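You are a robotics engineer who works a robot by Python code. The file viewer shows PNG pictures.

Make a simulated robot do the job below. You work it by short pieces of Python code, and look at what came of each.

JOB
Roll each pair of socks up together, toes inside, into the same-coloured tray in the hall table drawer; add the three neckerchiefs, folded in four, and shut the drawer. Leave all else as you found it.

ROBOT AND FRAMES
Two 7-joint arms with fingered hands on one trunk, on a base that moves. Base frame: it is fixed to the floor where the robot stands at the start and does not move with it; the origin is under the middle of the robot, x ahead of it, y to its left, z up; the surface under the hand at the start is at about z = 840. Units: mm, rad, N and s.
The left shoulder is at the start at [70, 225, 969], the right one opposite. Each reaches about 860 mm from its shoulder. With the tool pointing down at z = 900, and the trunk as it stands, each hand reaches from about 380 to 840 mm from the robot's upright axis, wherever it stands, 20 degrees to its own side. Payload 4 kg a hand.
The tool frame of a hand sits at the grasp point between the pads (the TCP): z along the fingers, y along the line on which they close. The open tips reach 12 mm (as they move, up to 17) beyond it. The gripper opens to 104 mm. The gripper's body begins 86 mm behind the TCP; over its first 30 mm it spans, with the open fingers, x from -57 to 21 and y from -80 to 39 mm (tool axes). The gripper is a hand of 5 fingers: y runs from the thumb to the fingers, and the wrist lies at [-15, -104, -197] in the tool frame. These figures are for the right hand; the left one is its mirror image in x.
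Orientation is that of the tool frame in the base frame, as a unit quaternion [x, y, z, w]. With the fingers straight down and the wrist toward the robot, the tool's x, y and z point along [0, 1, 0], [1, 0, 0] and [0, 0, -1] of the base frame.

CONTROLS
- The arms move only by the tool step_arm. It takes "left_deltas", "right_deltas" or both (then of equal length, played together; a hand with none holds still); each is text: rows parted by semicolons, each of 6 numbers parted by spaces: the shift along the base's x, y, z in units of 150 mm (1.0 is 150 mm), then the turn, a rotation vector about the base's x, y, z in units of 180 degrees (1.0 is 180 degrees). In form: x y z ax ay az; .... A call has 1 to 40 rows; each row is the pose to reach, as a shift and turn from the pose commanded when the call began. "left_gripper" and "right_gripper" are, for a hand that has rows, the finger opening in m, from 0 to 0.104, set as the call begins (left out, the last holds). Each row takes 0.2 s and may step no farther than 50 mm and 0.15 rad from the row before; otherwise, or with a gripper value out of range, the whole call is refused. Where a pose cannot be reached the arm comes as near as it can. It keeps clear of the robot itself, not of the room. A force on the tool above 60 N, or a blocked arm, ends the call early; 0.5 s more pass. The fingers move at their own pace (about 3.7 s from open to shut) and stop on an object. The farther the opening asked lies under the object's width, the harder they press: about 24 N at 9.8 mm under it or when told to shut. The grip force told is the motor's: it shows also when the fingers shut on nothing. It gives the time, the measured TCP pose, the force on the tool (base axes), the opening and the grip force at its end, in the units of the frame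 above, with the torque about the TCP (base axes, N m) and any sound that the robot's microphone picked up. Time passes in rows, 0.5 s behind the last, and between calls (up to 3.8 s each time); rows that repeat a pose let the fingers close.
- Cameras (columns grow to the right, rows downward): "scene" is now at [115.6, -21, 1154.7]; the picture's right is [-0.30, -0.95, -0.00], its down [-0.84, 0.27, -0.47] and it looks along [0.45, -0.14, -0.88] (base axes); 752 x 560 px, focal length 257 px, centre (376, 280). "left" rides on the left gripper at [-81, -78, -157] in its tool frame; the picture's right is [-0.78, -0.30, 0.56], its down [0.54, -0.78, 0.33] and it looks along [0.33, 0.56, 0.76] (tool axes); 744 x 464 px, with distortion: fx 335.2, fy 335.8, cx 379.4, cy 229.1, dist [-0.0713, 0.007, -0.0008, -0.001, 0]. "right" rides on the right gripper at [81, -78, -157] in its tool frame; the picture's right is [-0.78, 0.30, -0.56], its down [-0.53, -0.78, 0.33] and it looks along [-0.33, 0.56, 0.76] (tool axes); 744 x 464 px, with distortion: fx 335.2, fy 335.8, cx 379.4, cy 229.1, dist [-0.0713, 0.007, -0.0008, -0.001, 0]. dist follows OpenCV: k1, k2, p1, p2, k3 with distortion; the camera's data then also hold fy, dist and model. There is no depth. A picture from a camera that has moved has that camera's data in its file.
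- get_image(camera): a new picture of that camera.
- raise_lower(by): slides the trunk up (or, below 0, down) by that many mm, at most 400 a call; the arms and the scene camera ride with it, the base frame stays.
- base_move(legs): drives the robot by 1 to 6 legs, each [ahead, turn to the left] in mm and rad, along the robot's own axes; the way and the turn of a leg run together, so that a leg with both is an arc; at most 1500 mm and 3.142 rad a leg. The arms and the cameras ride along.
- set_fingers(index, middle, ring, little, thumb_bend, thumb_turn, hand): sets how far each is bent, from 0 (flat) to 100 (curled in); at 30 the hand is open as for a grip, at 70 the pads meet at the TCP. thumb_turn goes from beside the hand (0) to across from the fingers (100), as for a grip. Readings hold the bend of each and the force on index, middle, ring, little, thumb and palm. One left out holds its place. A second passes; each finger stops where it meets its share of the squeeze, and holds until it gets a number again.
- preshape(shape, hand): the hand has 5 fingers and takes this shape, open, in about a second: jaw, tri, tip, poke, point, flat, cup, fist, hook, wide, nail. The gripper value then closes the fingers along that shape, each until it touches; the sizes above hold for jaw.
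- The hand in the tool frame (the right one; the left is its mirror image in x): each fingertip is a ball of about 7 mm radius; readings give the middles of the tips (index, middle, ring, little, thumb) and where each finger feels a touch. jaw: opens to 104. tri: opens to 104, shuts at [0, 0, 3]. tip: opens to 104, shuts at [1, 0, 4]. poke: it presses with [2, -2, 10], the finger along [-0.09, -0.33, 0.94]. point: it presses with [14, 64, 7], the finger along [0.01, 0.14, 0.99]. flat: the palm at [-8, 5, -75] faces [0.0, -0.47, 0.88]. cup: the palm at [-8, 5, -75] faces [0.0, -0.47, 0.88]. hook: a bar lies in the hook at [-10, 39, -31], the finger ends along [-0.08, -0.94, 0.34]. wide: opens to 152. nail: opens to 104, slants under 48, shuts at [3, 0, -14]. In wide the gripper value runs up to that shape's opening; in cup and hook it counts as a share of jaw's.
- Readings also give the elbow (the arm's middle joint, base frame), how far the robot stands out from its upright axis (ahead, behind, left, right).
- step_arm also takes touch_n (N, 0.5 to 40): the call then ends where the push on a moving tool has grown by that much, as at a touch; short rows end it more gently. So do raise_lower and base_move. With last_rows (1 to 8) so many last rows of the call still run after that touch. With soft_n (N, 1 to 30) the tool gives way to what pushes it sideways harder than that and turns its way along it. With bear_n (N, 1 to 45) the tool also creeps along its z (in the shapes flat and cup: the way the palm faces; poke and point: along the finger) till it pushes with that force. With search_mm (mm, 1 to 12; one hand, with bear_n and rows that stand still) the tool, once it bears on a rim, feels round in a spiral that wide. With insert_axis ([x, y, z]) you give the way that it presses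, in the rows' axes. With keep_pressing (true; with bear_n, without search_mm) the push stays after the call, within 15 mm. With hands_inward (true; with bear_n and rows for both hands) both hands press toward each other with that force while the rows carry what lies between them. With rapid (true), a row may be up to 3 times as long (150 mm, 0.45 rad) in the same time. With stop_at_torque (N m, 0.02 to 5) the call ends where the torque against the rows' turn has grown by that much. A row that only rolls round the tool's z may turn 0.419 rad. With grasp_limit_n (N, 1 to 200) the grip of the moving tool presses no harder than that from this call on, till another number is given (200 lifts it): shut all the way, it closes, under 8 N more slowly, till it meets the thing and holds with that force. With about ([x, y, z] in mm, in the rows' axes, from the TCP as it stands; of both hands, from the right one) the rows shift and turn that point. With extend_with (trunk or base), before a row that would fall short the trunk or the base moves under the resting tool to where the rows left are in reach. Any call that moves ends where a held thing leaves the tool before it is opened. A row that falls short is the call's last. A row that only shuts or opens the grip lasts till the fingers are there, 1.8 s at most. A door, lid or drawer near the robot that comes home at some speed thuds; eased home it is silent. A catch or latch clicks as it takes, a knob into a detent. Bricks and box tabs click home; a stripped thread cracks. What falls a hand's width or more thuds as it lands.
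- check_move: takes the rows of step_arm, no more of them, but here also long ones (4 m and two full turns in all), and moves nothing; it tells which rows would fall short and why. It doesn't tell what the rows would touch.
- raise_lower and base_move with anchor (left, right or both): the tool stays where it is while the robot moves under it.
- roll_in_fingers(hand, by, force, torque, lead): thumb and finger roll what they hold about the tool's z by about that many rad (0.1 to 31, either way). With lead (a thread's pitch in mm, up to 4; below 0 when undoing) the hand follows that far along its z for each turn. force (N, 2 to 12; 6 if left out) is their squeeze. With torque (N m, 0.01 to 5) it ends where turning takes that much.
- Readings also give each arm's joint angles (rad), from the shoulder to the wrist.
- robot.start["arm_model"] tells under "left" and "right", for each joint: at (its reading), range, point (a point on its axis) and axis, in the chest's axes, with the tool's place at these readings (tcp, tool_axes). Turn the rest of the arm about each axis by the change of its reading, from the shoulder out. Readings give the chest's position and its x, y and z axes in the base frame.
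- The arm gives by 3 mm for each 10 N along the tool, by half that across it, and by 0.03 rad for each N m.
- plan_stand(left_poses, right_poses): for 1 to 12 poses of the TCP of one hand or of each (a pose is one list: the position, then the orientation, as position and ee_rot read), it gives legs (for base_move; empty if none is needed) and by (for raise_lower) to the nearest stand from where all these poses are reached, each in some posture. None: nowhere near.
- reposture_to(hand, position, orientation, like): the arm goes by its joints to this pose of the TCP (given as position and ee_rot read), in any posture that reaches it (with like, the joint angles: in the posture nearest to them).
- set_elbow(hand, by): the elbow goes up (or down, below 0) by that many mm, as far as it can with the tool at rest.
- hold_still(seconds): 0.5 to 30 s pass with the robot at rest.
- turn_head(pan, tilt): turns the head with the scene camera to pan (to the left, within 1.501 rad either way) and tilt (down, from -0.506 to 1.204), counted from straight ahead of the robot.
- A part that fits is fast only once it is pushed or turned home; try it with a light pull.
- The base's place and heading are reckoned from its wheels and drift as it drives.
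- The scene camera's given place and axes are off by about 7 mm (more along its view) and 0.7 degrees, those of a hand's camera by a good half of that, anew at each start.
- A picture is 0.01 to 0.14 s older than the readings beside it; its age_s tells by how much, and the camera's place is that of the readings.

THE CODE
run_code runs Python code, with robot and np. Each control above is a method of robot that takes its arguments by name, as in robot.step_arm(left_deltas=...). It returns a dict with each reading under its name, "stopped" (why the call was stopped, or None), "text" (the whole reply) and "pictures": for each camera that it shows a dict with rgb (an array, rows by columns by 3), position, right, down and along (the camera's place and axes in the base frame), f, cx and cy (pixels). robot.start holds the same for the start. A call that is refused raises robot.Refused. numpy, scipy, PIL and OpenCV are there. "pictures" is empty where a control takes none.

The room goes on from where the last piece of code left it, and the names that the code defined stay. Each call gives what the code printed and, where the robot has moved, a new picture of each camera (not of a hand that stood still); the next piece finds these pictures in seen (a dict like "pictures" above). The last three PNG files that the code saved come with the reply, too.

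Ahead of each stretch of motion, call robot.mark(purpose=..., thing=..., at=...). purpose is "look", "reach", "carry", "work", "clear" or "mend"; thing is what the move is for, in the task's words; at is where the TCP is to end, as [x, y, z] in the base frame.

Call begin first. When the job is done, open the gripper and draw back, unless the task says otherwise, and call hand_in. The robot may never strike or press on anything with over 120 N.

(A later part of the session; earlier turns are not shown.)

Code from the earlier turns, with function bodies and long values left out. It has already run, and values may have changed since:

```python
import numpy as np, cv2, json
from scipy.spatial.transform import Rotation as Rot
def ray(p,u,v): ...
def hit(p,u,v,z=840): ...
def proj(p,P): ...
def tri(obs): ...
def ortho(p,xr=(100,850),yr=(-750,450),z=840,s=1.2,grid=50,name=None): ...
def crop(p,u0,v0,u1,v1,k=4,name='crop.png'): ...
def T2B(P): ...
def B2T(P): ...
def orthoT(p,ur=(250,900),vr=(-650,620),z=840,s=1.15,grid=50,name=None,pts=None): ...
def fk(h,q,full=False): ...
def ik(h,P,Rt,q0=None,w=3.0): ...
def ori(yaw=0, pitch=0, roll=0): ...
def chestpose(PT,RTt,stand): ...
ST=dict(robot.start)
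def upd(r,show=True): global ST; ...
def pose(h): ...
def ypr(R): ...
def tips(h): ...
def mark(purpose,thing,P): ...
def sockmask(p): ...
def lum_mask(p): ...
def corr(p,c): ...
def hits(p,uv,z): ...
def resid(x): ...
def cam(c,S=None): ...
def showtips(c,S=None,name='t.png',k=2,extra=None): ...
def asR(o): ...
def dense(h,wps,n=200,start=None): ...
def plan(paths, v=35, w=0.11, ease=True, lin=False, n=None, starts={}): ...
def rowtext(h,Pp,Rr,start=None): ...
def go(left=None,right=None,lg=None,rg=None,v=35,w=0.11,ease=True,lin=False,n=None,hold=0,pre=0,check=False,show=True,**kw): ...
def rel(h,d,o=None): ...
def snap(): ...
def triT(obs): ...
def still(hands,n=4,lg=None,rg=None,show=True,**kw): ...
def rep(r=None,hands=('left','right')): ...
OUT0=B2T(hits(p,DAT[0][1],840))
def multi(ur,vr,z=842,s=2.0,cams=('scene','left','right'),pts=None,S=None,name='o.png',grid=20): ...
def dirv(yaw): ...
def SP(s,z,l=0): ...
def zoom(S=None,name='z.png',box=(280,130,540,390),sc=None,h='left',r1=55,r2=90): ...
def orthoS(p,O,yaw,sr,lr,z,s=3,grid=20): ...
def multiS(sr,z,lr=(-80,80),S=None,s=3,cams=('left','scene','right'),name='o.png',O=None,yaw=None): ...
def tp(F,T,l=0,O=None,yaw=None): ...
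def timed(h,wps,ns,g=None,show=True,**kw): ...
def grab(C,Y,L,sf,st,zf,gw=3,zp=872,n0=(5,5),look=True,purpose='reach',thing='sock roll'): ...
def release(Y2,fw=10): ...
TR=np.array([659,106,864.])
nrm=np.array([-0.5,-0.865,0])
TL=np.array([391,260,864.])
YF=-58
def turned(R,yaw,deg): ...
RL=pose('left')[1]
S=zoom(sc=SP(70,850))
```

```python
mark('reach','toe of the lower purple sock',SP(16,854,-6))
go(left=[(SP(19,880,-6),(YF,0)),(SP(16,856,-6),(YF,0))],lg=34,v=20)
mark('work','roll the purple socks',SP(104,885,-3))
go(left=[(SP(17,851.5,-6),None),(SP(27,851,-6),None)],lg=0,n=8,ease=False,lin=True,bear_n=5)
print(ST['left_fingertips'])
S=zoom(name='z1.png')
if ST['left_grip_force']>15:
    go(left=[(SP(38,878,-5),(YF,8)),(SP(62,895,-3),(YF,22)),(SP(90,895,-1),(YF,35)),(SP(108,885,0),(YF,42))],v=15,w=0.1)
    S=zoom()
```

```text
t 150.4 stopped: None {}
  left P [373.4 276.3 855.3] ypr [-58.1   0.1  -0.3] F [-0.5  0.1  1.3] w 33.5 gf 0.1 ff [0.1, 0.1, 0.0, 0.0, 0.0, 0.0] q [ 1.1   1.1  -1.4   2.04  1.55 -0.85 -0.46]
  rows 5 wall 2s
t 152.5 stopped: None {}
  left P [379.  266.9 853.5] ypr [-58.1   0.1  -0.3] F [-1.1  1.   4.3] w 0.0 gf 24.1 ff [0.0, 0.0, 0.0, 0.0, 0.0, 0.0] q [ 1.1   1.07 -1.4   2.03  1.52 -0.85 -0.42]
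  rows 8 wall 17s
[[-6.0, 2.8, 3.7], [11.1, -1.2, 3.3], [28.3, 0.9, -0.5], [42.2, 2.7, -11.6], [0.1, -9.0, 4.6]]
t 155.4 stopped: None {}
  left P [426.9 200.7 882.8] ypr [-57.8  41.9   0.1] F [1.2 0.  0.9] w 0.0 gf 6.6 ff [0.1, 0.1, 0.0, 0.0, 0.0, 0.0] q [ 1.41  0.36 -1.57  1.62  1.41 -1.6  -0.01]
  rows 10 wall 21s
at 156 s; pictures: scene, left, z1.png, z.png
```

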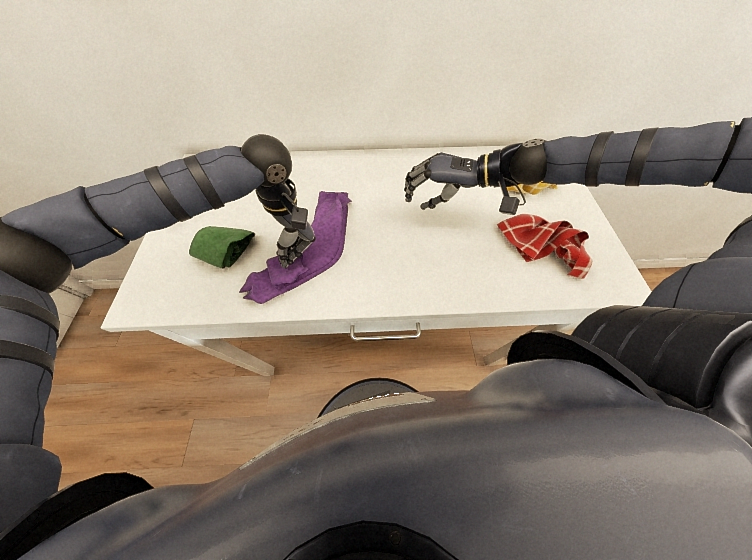

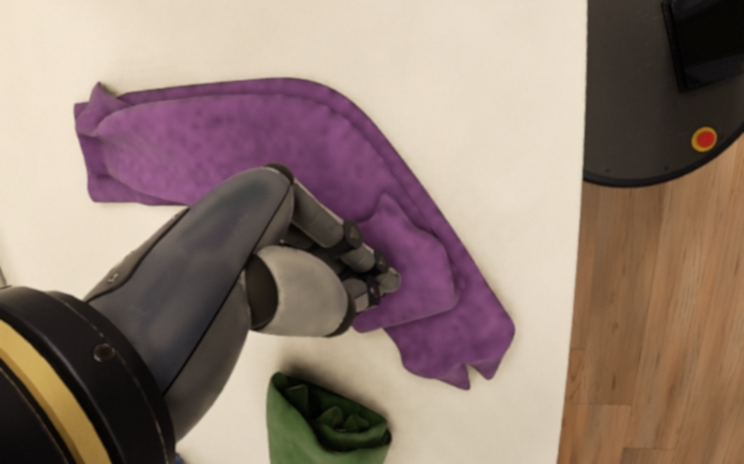

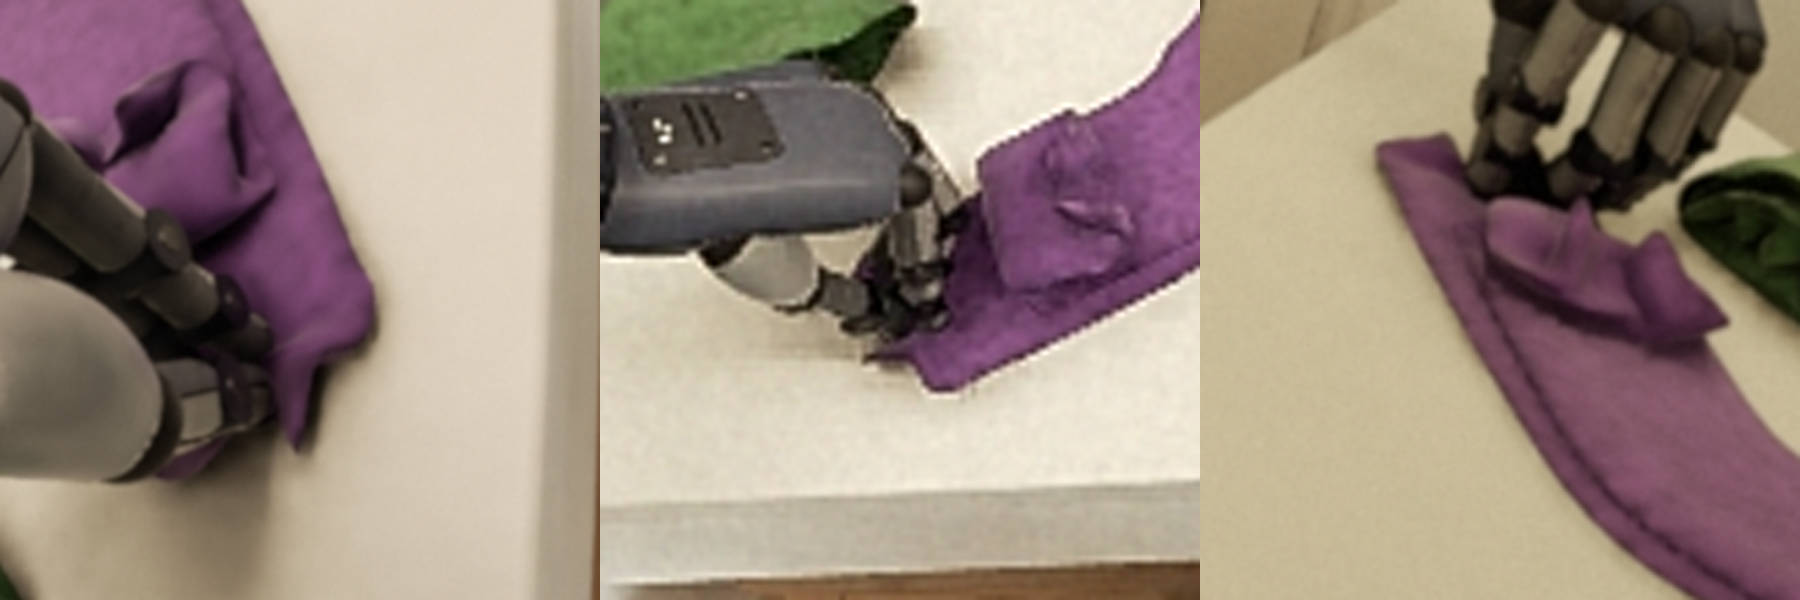

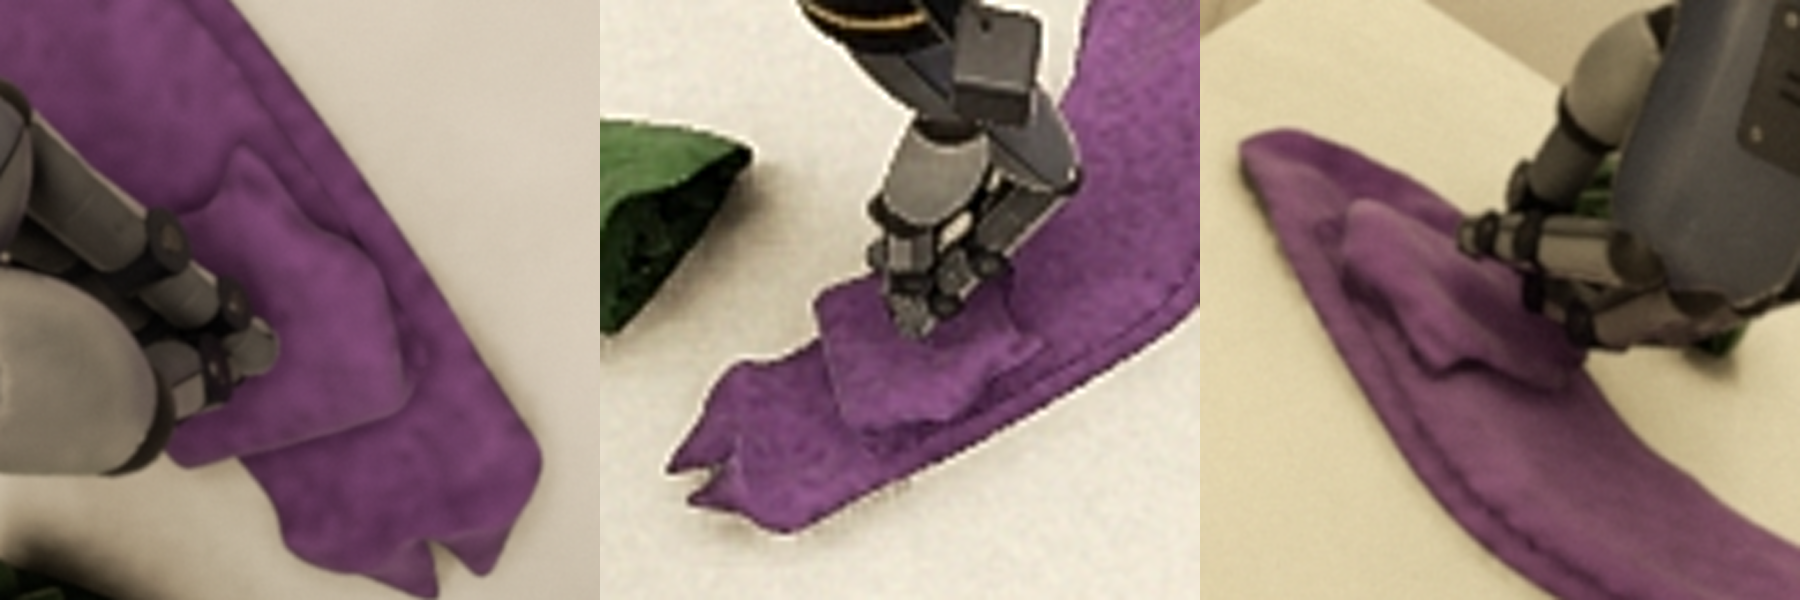

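```python
mark('mend','toe of the lower purple sock',SP(30,885,-6))
go(left=[(SP(95,908,-2),(YF,28)),(SP(55,905,-5),(YF,8)),(SP(32,888,-6),(YF,0))],lg=34,v=22,w=0.12)
S=zoom(sc=SP(50,850));multiS((-30,180),846,S=S)
```

```text
t 157.6 stopped: None {}
  left P [382.4 264.  888.2] ypr [-58.    0.1   0.4] F [-0.6  0.2  0.5] w 35.5 gf 0.1 ff [0.0, 0.1, 0.0, 0.0, 0.0, 0.1] q [ 1.13  1.07 -1.32  2.07  1.54 -0.93 -0.38]
  rows 8 wall 2s
at 158 s; pictures: scene, left, z.png, o.png
```

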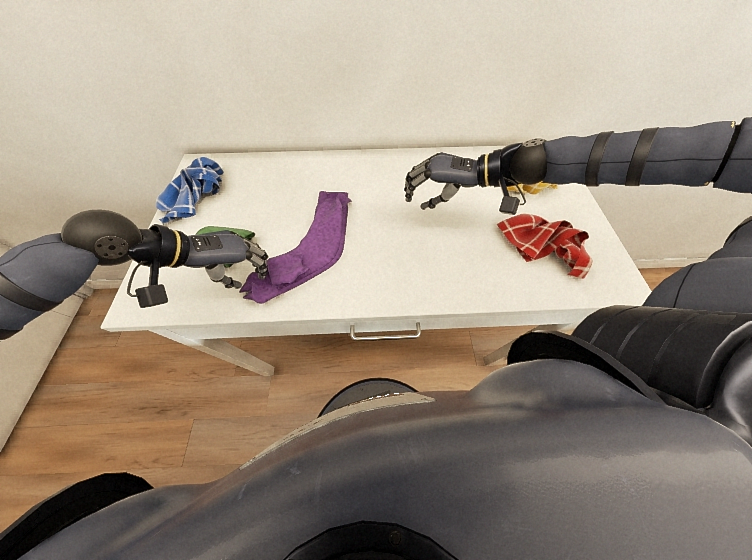

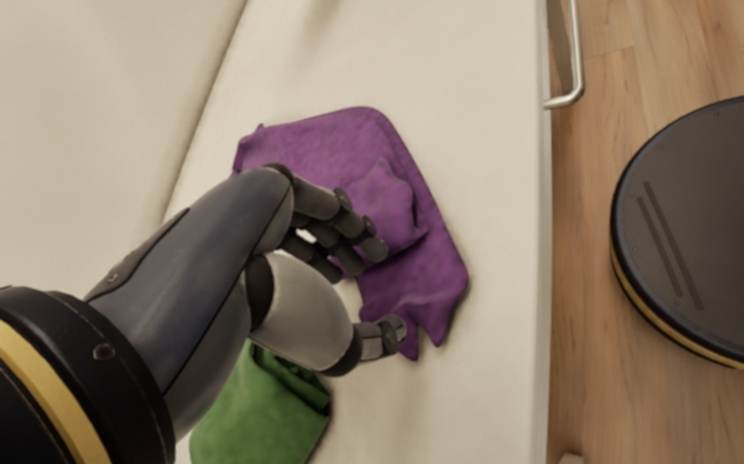

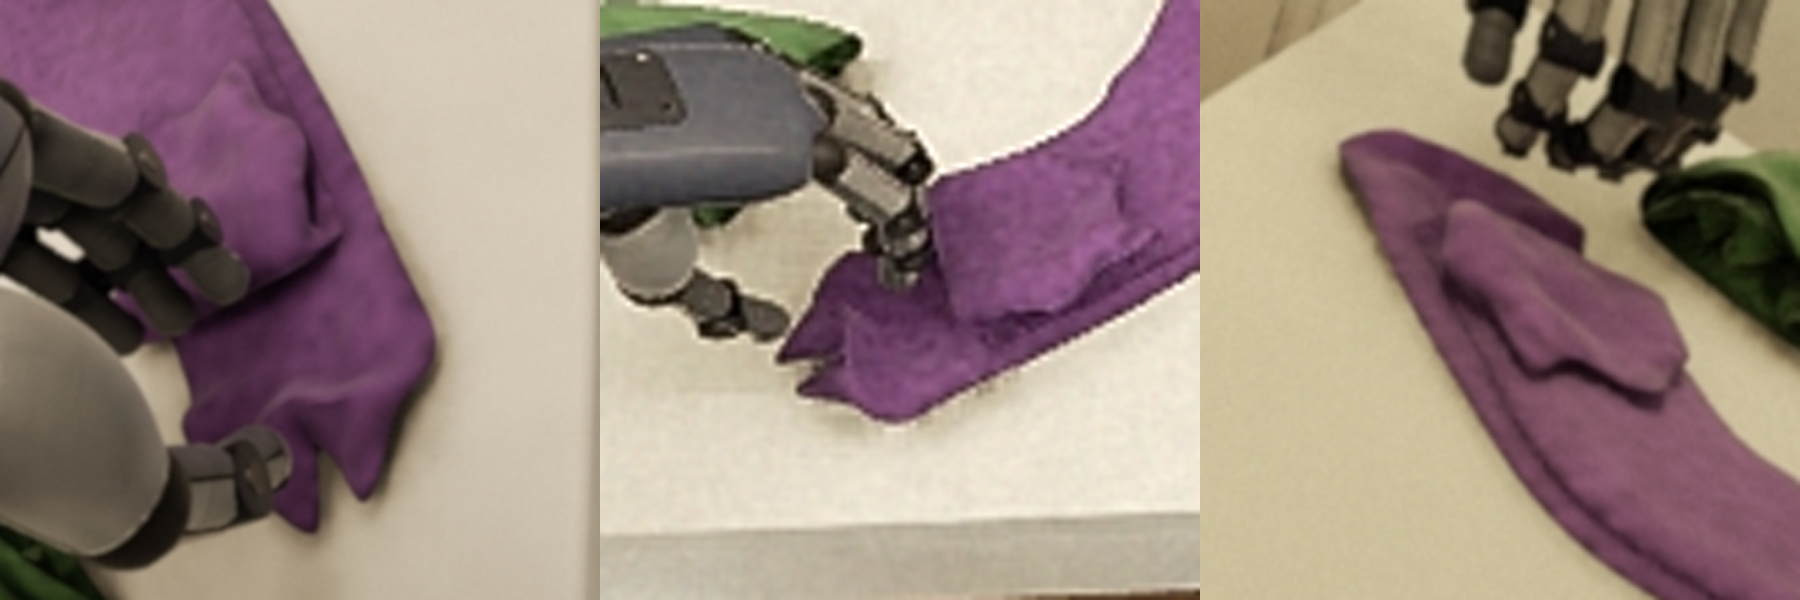

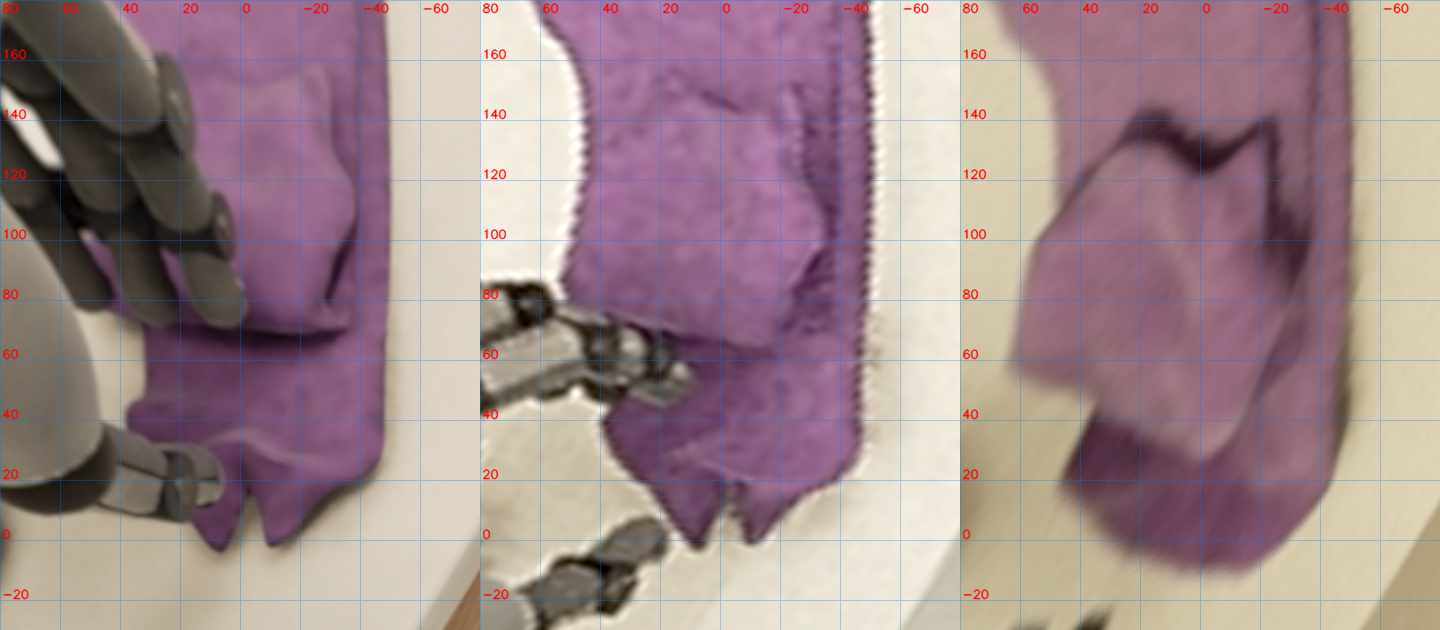

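```python
go(left=[(SP(27,856,-5),(YF,0))],v=14,ease=False)
mark('work','roll the purple socks',SP(108,885,-1))
go(left=[(SP(27,851.5,-5),None),(SP(30,851,-5),None)],lg=0,n=8,ease=False,lin=True,bear_n=4)
print(ST['left_fingertips'])
go(left=[(SP(39,876,-4),(YF,8)),(SP(60,893,-3),(YF,21))],v=15,w=0.1)
print(ST['left_fingertips'])
S=zoom()
```

```text
t 158.6 stopped: None {}
  left P [379.3 266.3 855.1] ypr [-58.   -0.2  -0.1] F [ 0.2 -0.4  1. ] w 35.5 gf 0.0 ff [0.0, 0.1, 0.0, 0.0, 0.1, 0.0] q [ 1.06  1.06 -1.35  2.04  1.5  -0.87 -0.42]
  rows 3 wall 4s
t 162.5 stopped: None {}
  left P [381.4 265.9 853.3] ypr [-58.    0.1  -0.5] F [-1.6  0.8  3.5] w 0.0 gf 24.2 ff [0.0, 0.0, 0.1, 0.0, 0.0, 0.0] q [ 1.06  1.05 -1.34  2.02  1.51 -0.88 -0.42]
  rows 8 wall 37s
[[-7.0, 2.6, 3.8], [12.0, 0.8, 2.8], [28.1, -1.3, 0.2], [43.5, 1.4, -12.1], [-0.2, -8.9, 3.8]]
t 164.2 stopped: None {}
  left P [399.4 239.5 892.1] ypr [-57.7  20.8   0.5] F [ 1.9 -0.1 -0.4] w 0.0 gf 24.2 ff [0.1, 0.0, 0.1, 0.0, 0.0, 0.0] q [ 1.29  0.75 -1.4   1.95  1.4  -1.34 -0.1 ]
  rows 6 wall 15s
[[-7.0, 2.6, 3.8], [12.0, 0.8, 2.8], [28.1, -1.3, 0.2], [43.5, 1.4, -12.1], [-0.2, -8.9, 3.8]]
at 164 s; pictures: scene, left, z.png
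```

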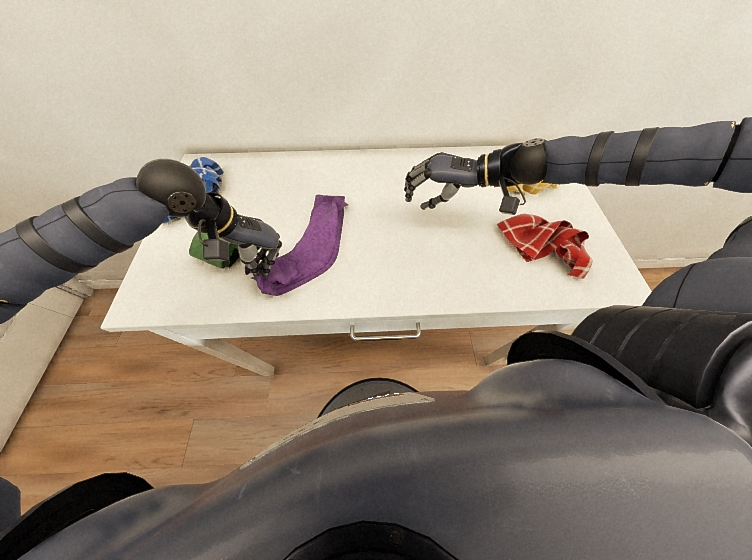

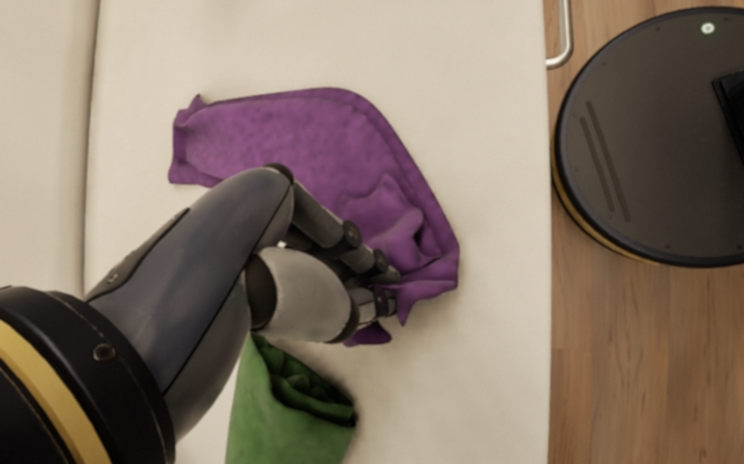

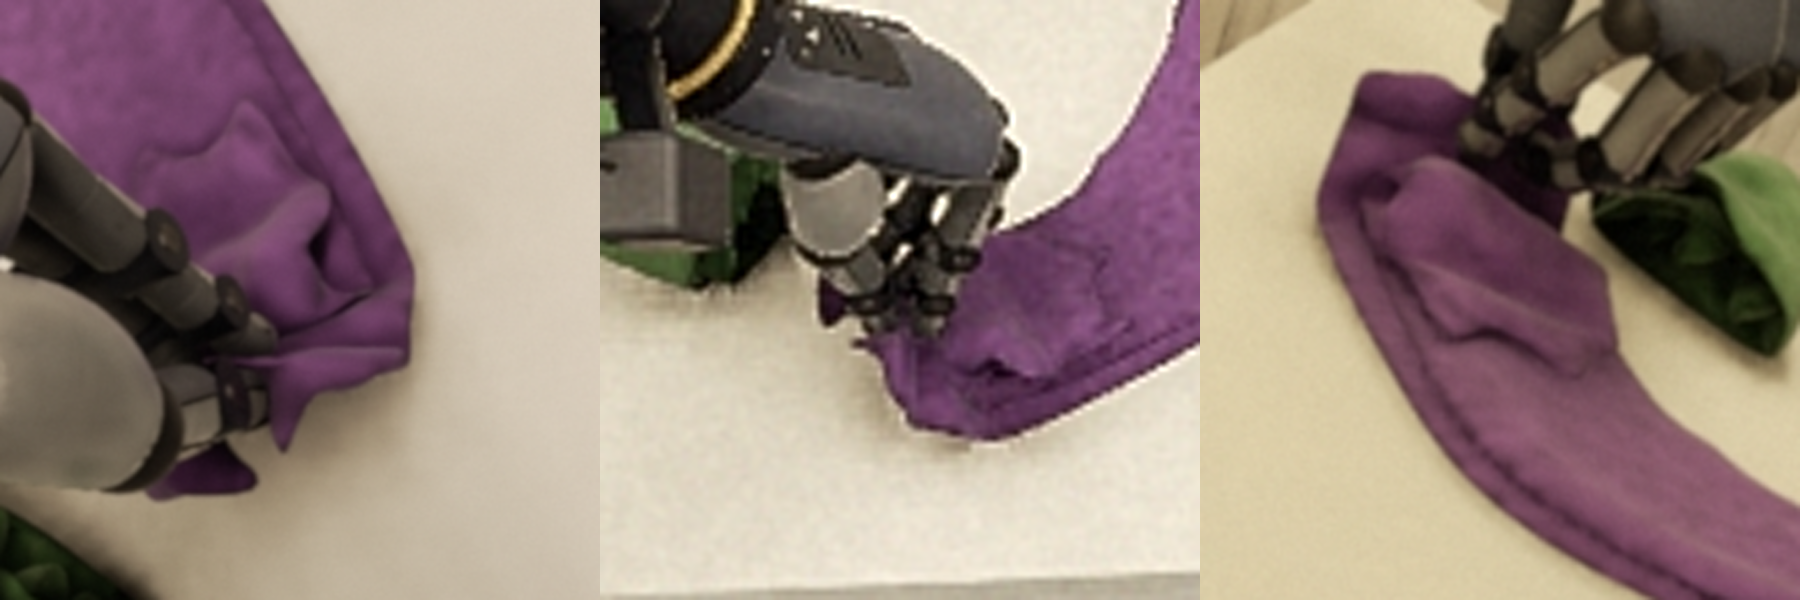

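```python
go(left=[(SP(84,894,0),(YF,35)),(SP(100,885,2),(YF,43))],v=14,w=0.1)
mark('clear','purple socks',SP(100,925,0))
go(left=[(SP(107,886,2),(YF,43))],lg=24,n=4,ease=False)
go(left=[(SP(122,903,2),(YF,38)),(SP(100,925,0),(YF,10))],v=20,w=0.12)
S=zoom(sc=SP(90,855));multiS((20,200),858,S=S)
```

```text
t 165.8 stopped: None {}
  left P [425.5 209.4 884.7] ypr [-58.7  43.1  -0.7] F [2.5 0.2 0.1] w 0.0 gf 24.0 ff [0.0, 0.0, 0.0, 0.0, 0.0, 0.0] q [ 1.39  0.37 -1.54  1.61  1.4  -1.65 -0.04]
  rows 6 wall 14s
t 167.1 stopped: None {}
  left P [428.1 203.3 885.9] ypr [-58.   43.1   0.3] F [ 2.   0.2 -0.1] w 23.8 gf 0.1 ff [0.2, 0.0, 0.1, 0.1, 0.0, 0.0] q [ 1.39  0.35 -1.54  1.61  1.39 -1.65 -0.02]
  rows 4 wall 11s
t 168.9 stopped: None {}
  left P [423.2 208.6 925.4] ypr [-58.    9.6   0. ] F [ 0.7 -0.1 -0.1] w 24.2 gf 0.0 ff [0.0, 0.0, 0.1, 0.0, 0.0, 0.0] q [ 1.27  0.75 -1.3   1.95  1.45 -1.23 -0.13]
  rows 7 wall 12s
at 169 s; pictures: scene, left, z.png, o.png
```

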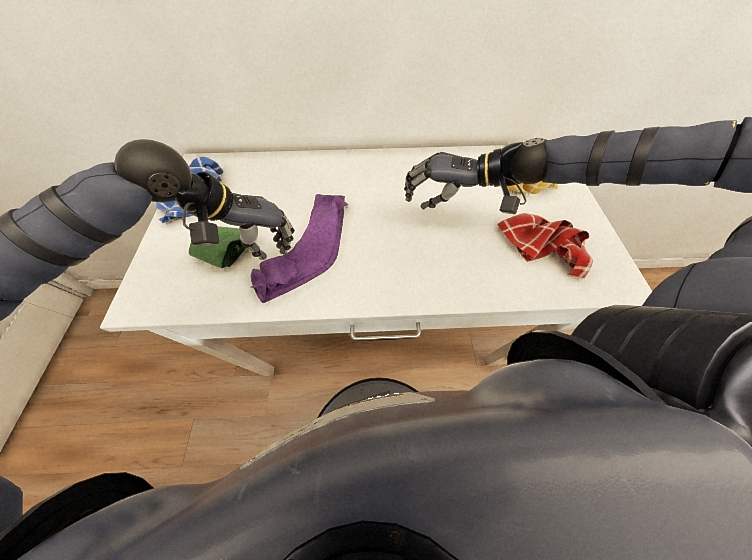

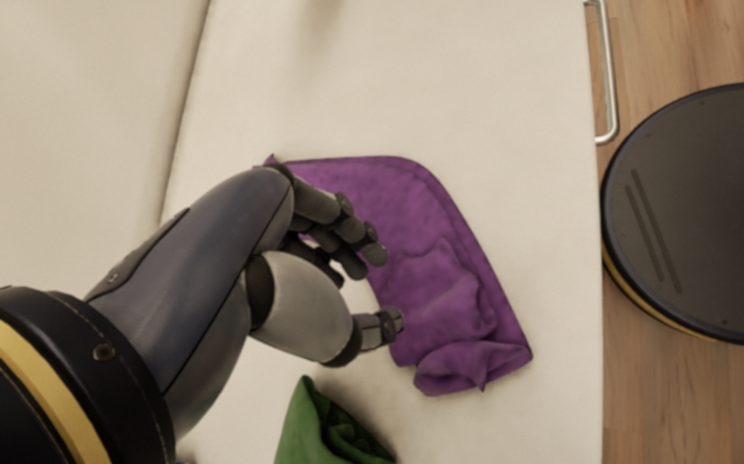

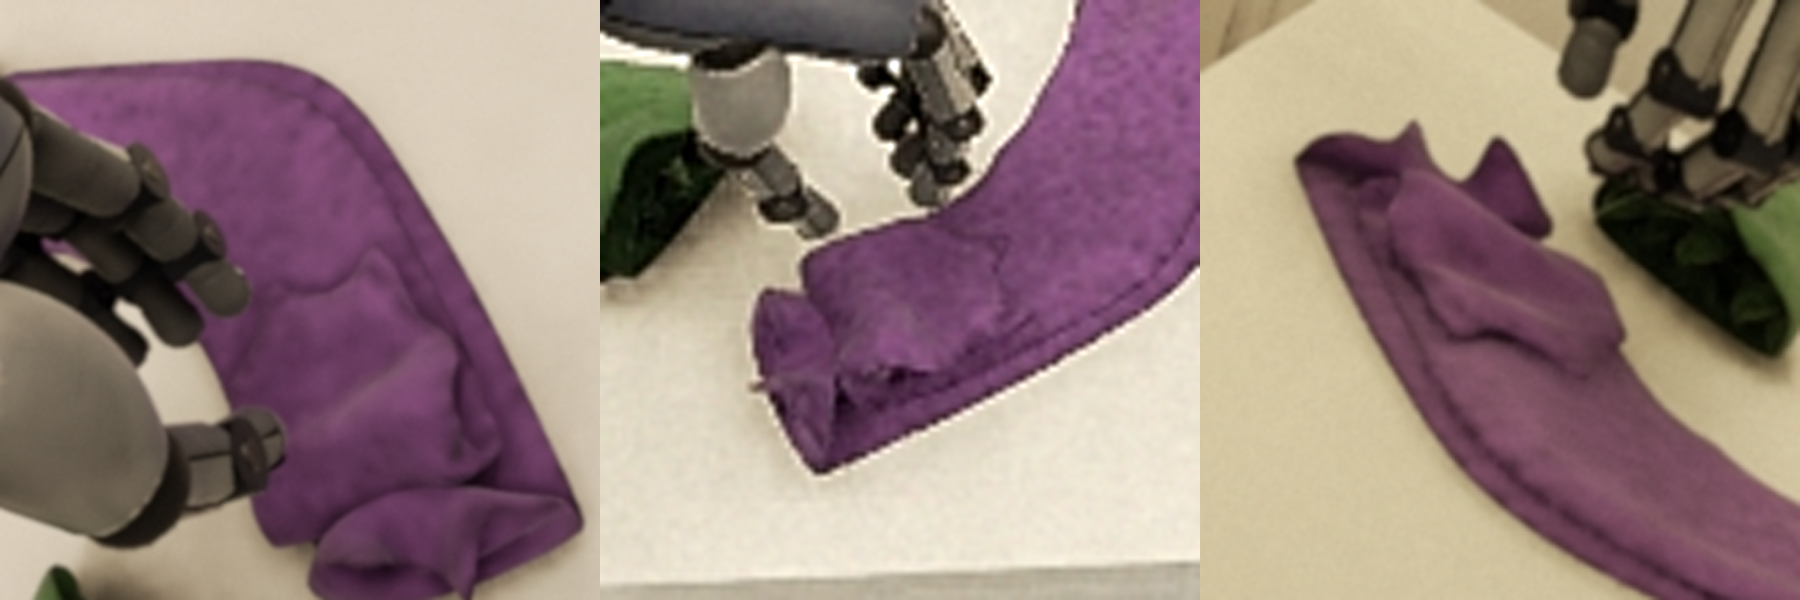

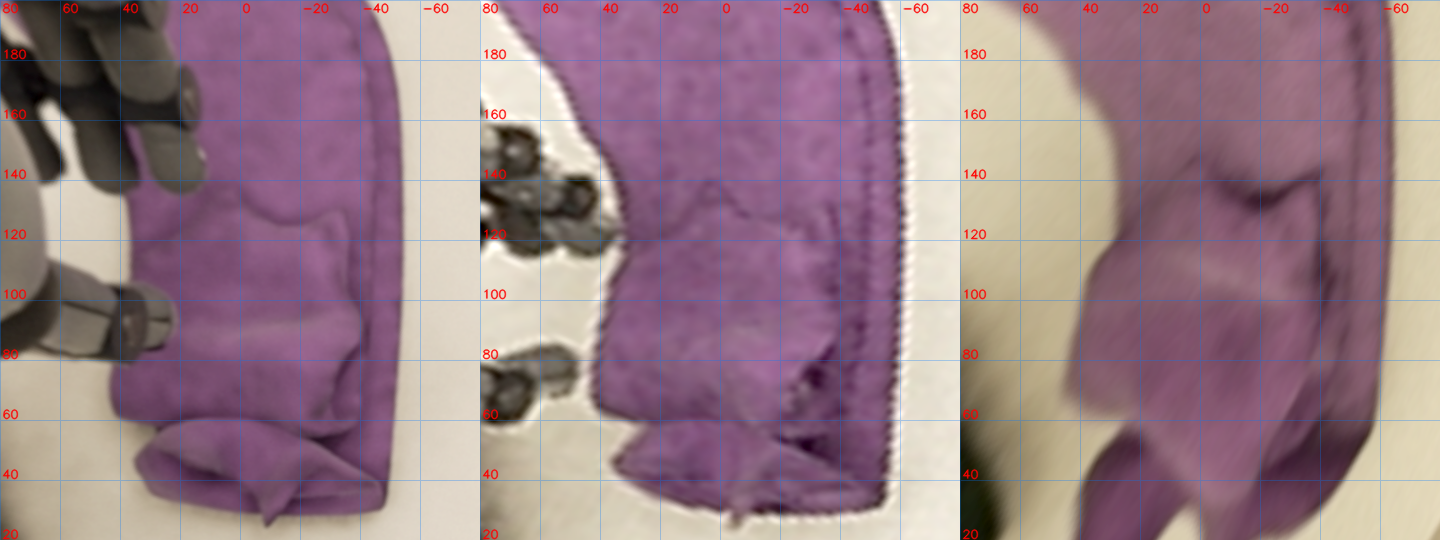

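```python
L=-7
a,_=tp((112,898),(24,890),L);c,g=tp((108,862),(17,851.5),L);print(c,g)
mark('reach','purple sock roll',c[0])
timed('left',[a,c],[5,5],g=g)
mark('work','roll the purple socks',SP(160,885,L))
timed('left',[tp((109,861),(52,852),L)[0],tp((110,860),(78,857),L)[0],tp((110,861),(92,864),L)[0]],[6,5,3],g=3)
S=zoom(name='z1.png')
go(left=[(SP(110,882,L),(YF,22)),(SP(134,893,L),(YF,38))],v=14,w=0.1)
S=zoom()
```

```text
(array([396.97102201, 236.62778279, 860.22693128]), (-58, np.float64(-6.581944655178011))) 76.60376629811681
t 171.3 stopped: None {}
  left P [396.  236.5 858.8] ypr [-58.   -6.3  -0.5] F [-0.6  0.2  0.9] w 78.0 gf 0.1 ff [0.0, 0.0, 0.0, 0.1, 0.1, 0.1] q [ 0.96  1.01 -1.25  2.02  1.5  -0.82 -0.44]
  rows 10 wall 7s
t 174.6 stopped: None {}
  left P [418.7 202.6 867.3] ypr [-57.5   9.7   0.4] F [ 0.7  0.9 -0.4] w 4.3 gf 0.2 ff [0.0, 0.1, 0.1, 0.0, 0.0, 0.1] q [ 1.16  0.74 -1.35  1.94  1.32 -1.14 -0.13]
  rows 14 wall 26s
t 177.0 stopped: None {}
  left P [434.4 175.5 892.4] ypr [-58.4  37.8  -0.2] F [2.1 0.3 0.1] w 3.5 gf 0.1 ff [0.0, 0.0, 0.1, 0.1, 0.1, 0.0] q [ 1.37  0.34 -1.48  1.62  1.38 -1.62 -0.  ]
  rows 7 wall 26s
at 177 s; pictures: scene, left, z1.png, z.png
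```

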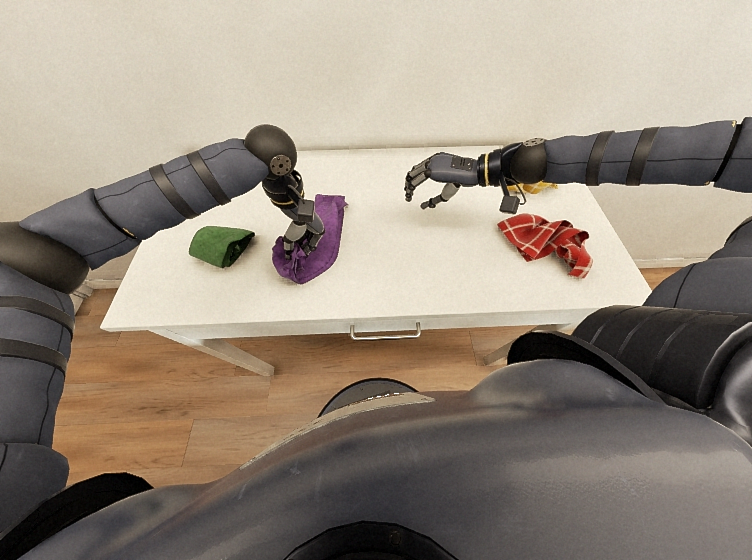

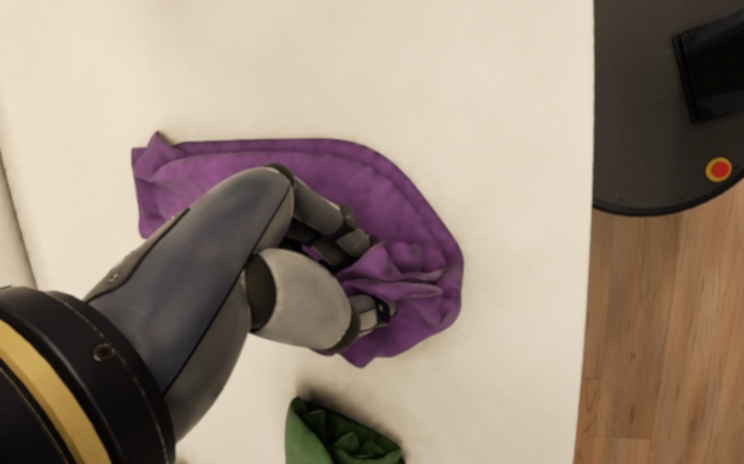

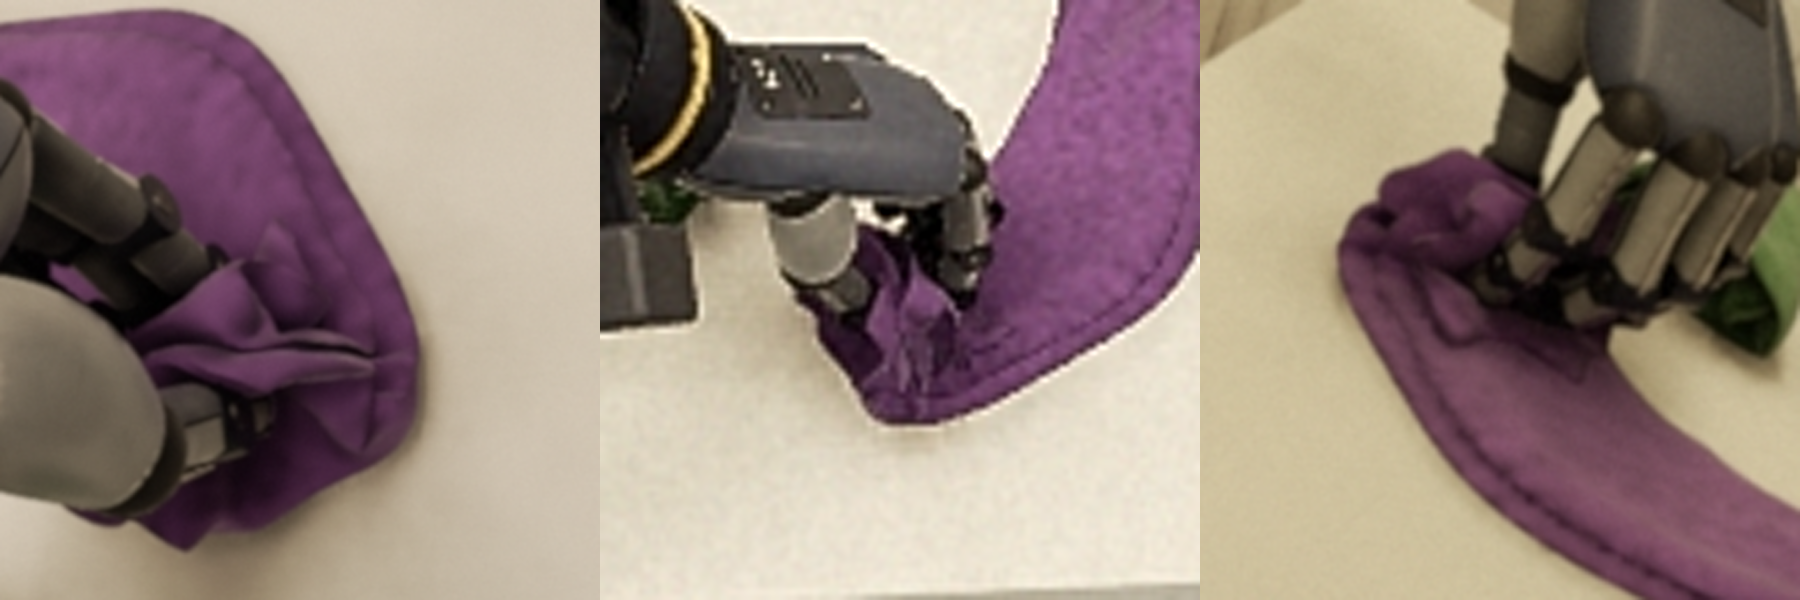

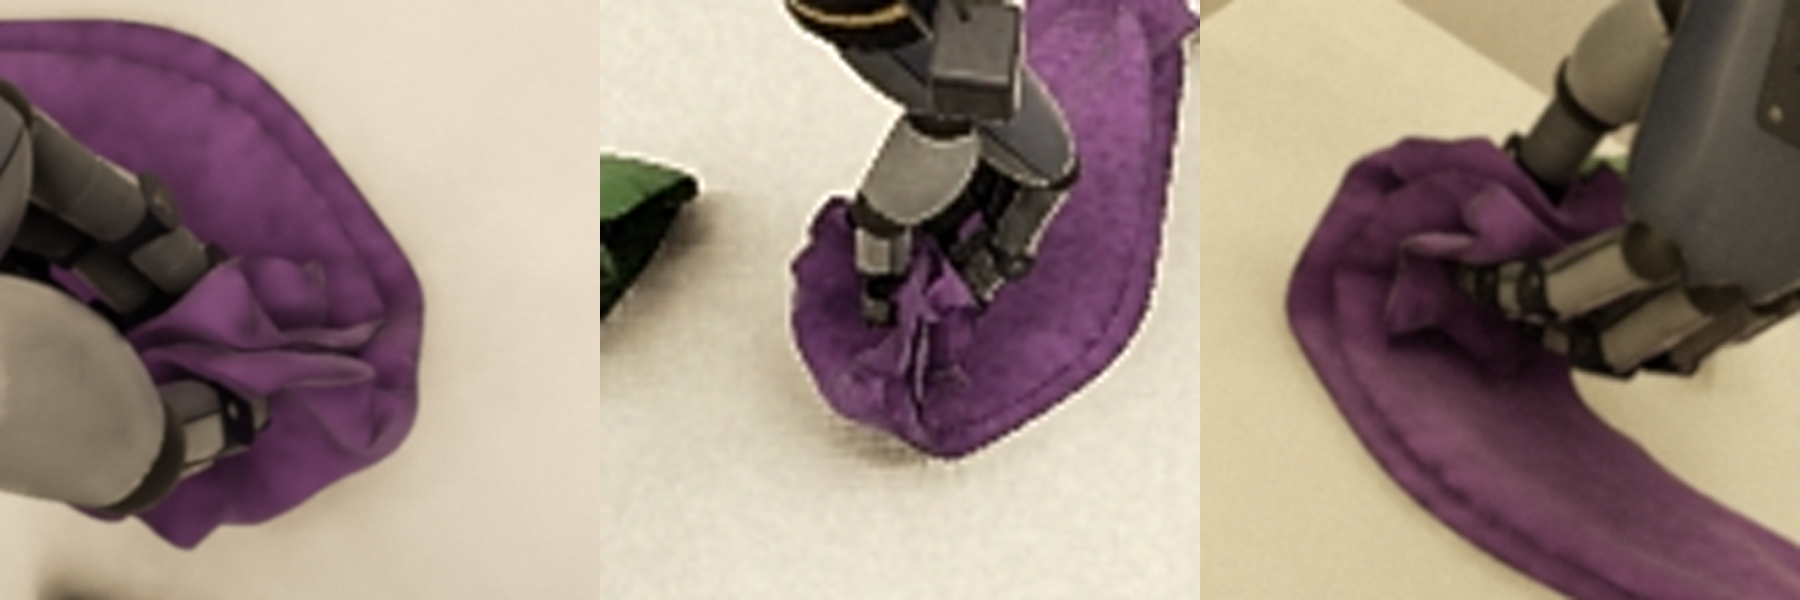

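```python
go(left=[(SP(152,889,L),(YF,50)),(SP(164,881,L),(YF,56))],v=12,w=0.1,lg=0)
S=zoom(name='z1.png')
release(YF,4)
S=zoom(sc=SP(150,860));multiS((70,250),862,S=S)
```

```text
t 178.6 stopped: None {}
  left P [451.6 150.5 881.3] ypr [-57.8  55.7   0. ] F [ 3.3  0.2 -0.5] w 0.0 gf 23.8 ff [0.0, 0.0, 0.0, 0.1, 0.1, 0.0] q [ 1.4   0.03 -1.61  1.24  1.41 -1.8  -0.05]
  rows 5 wall 16s
t 181.5 stopped: None {}
  left P [467.1 124.7 917.3] ypr [-58.2   3.5   0.2] F [ 0.4  0.4 -0.6] w 40.6 gf 0.0 ff [0.1, 0.0, 0.0, 0.0, 0.1, 0.1] q [ 1.22  0.52 -1.28  1.82  1.32 -1.16 -0.06]
  rows 12 wall 24s
at 182 s; pictures: scene, left, z1.png, z.png, o.png
```

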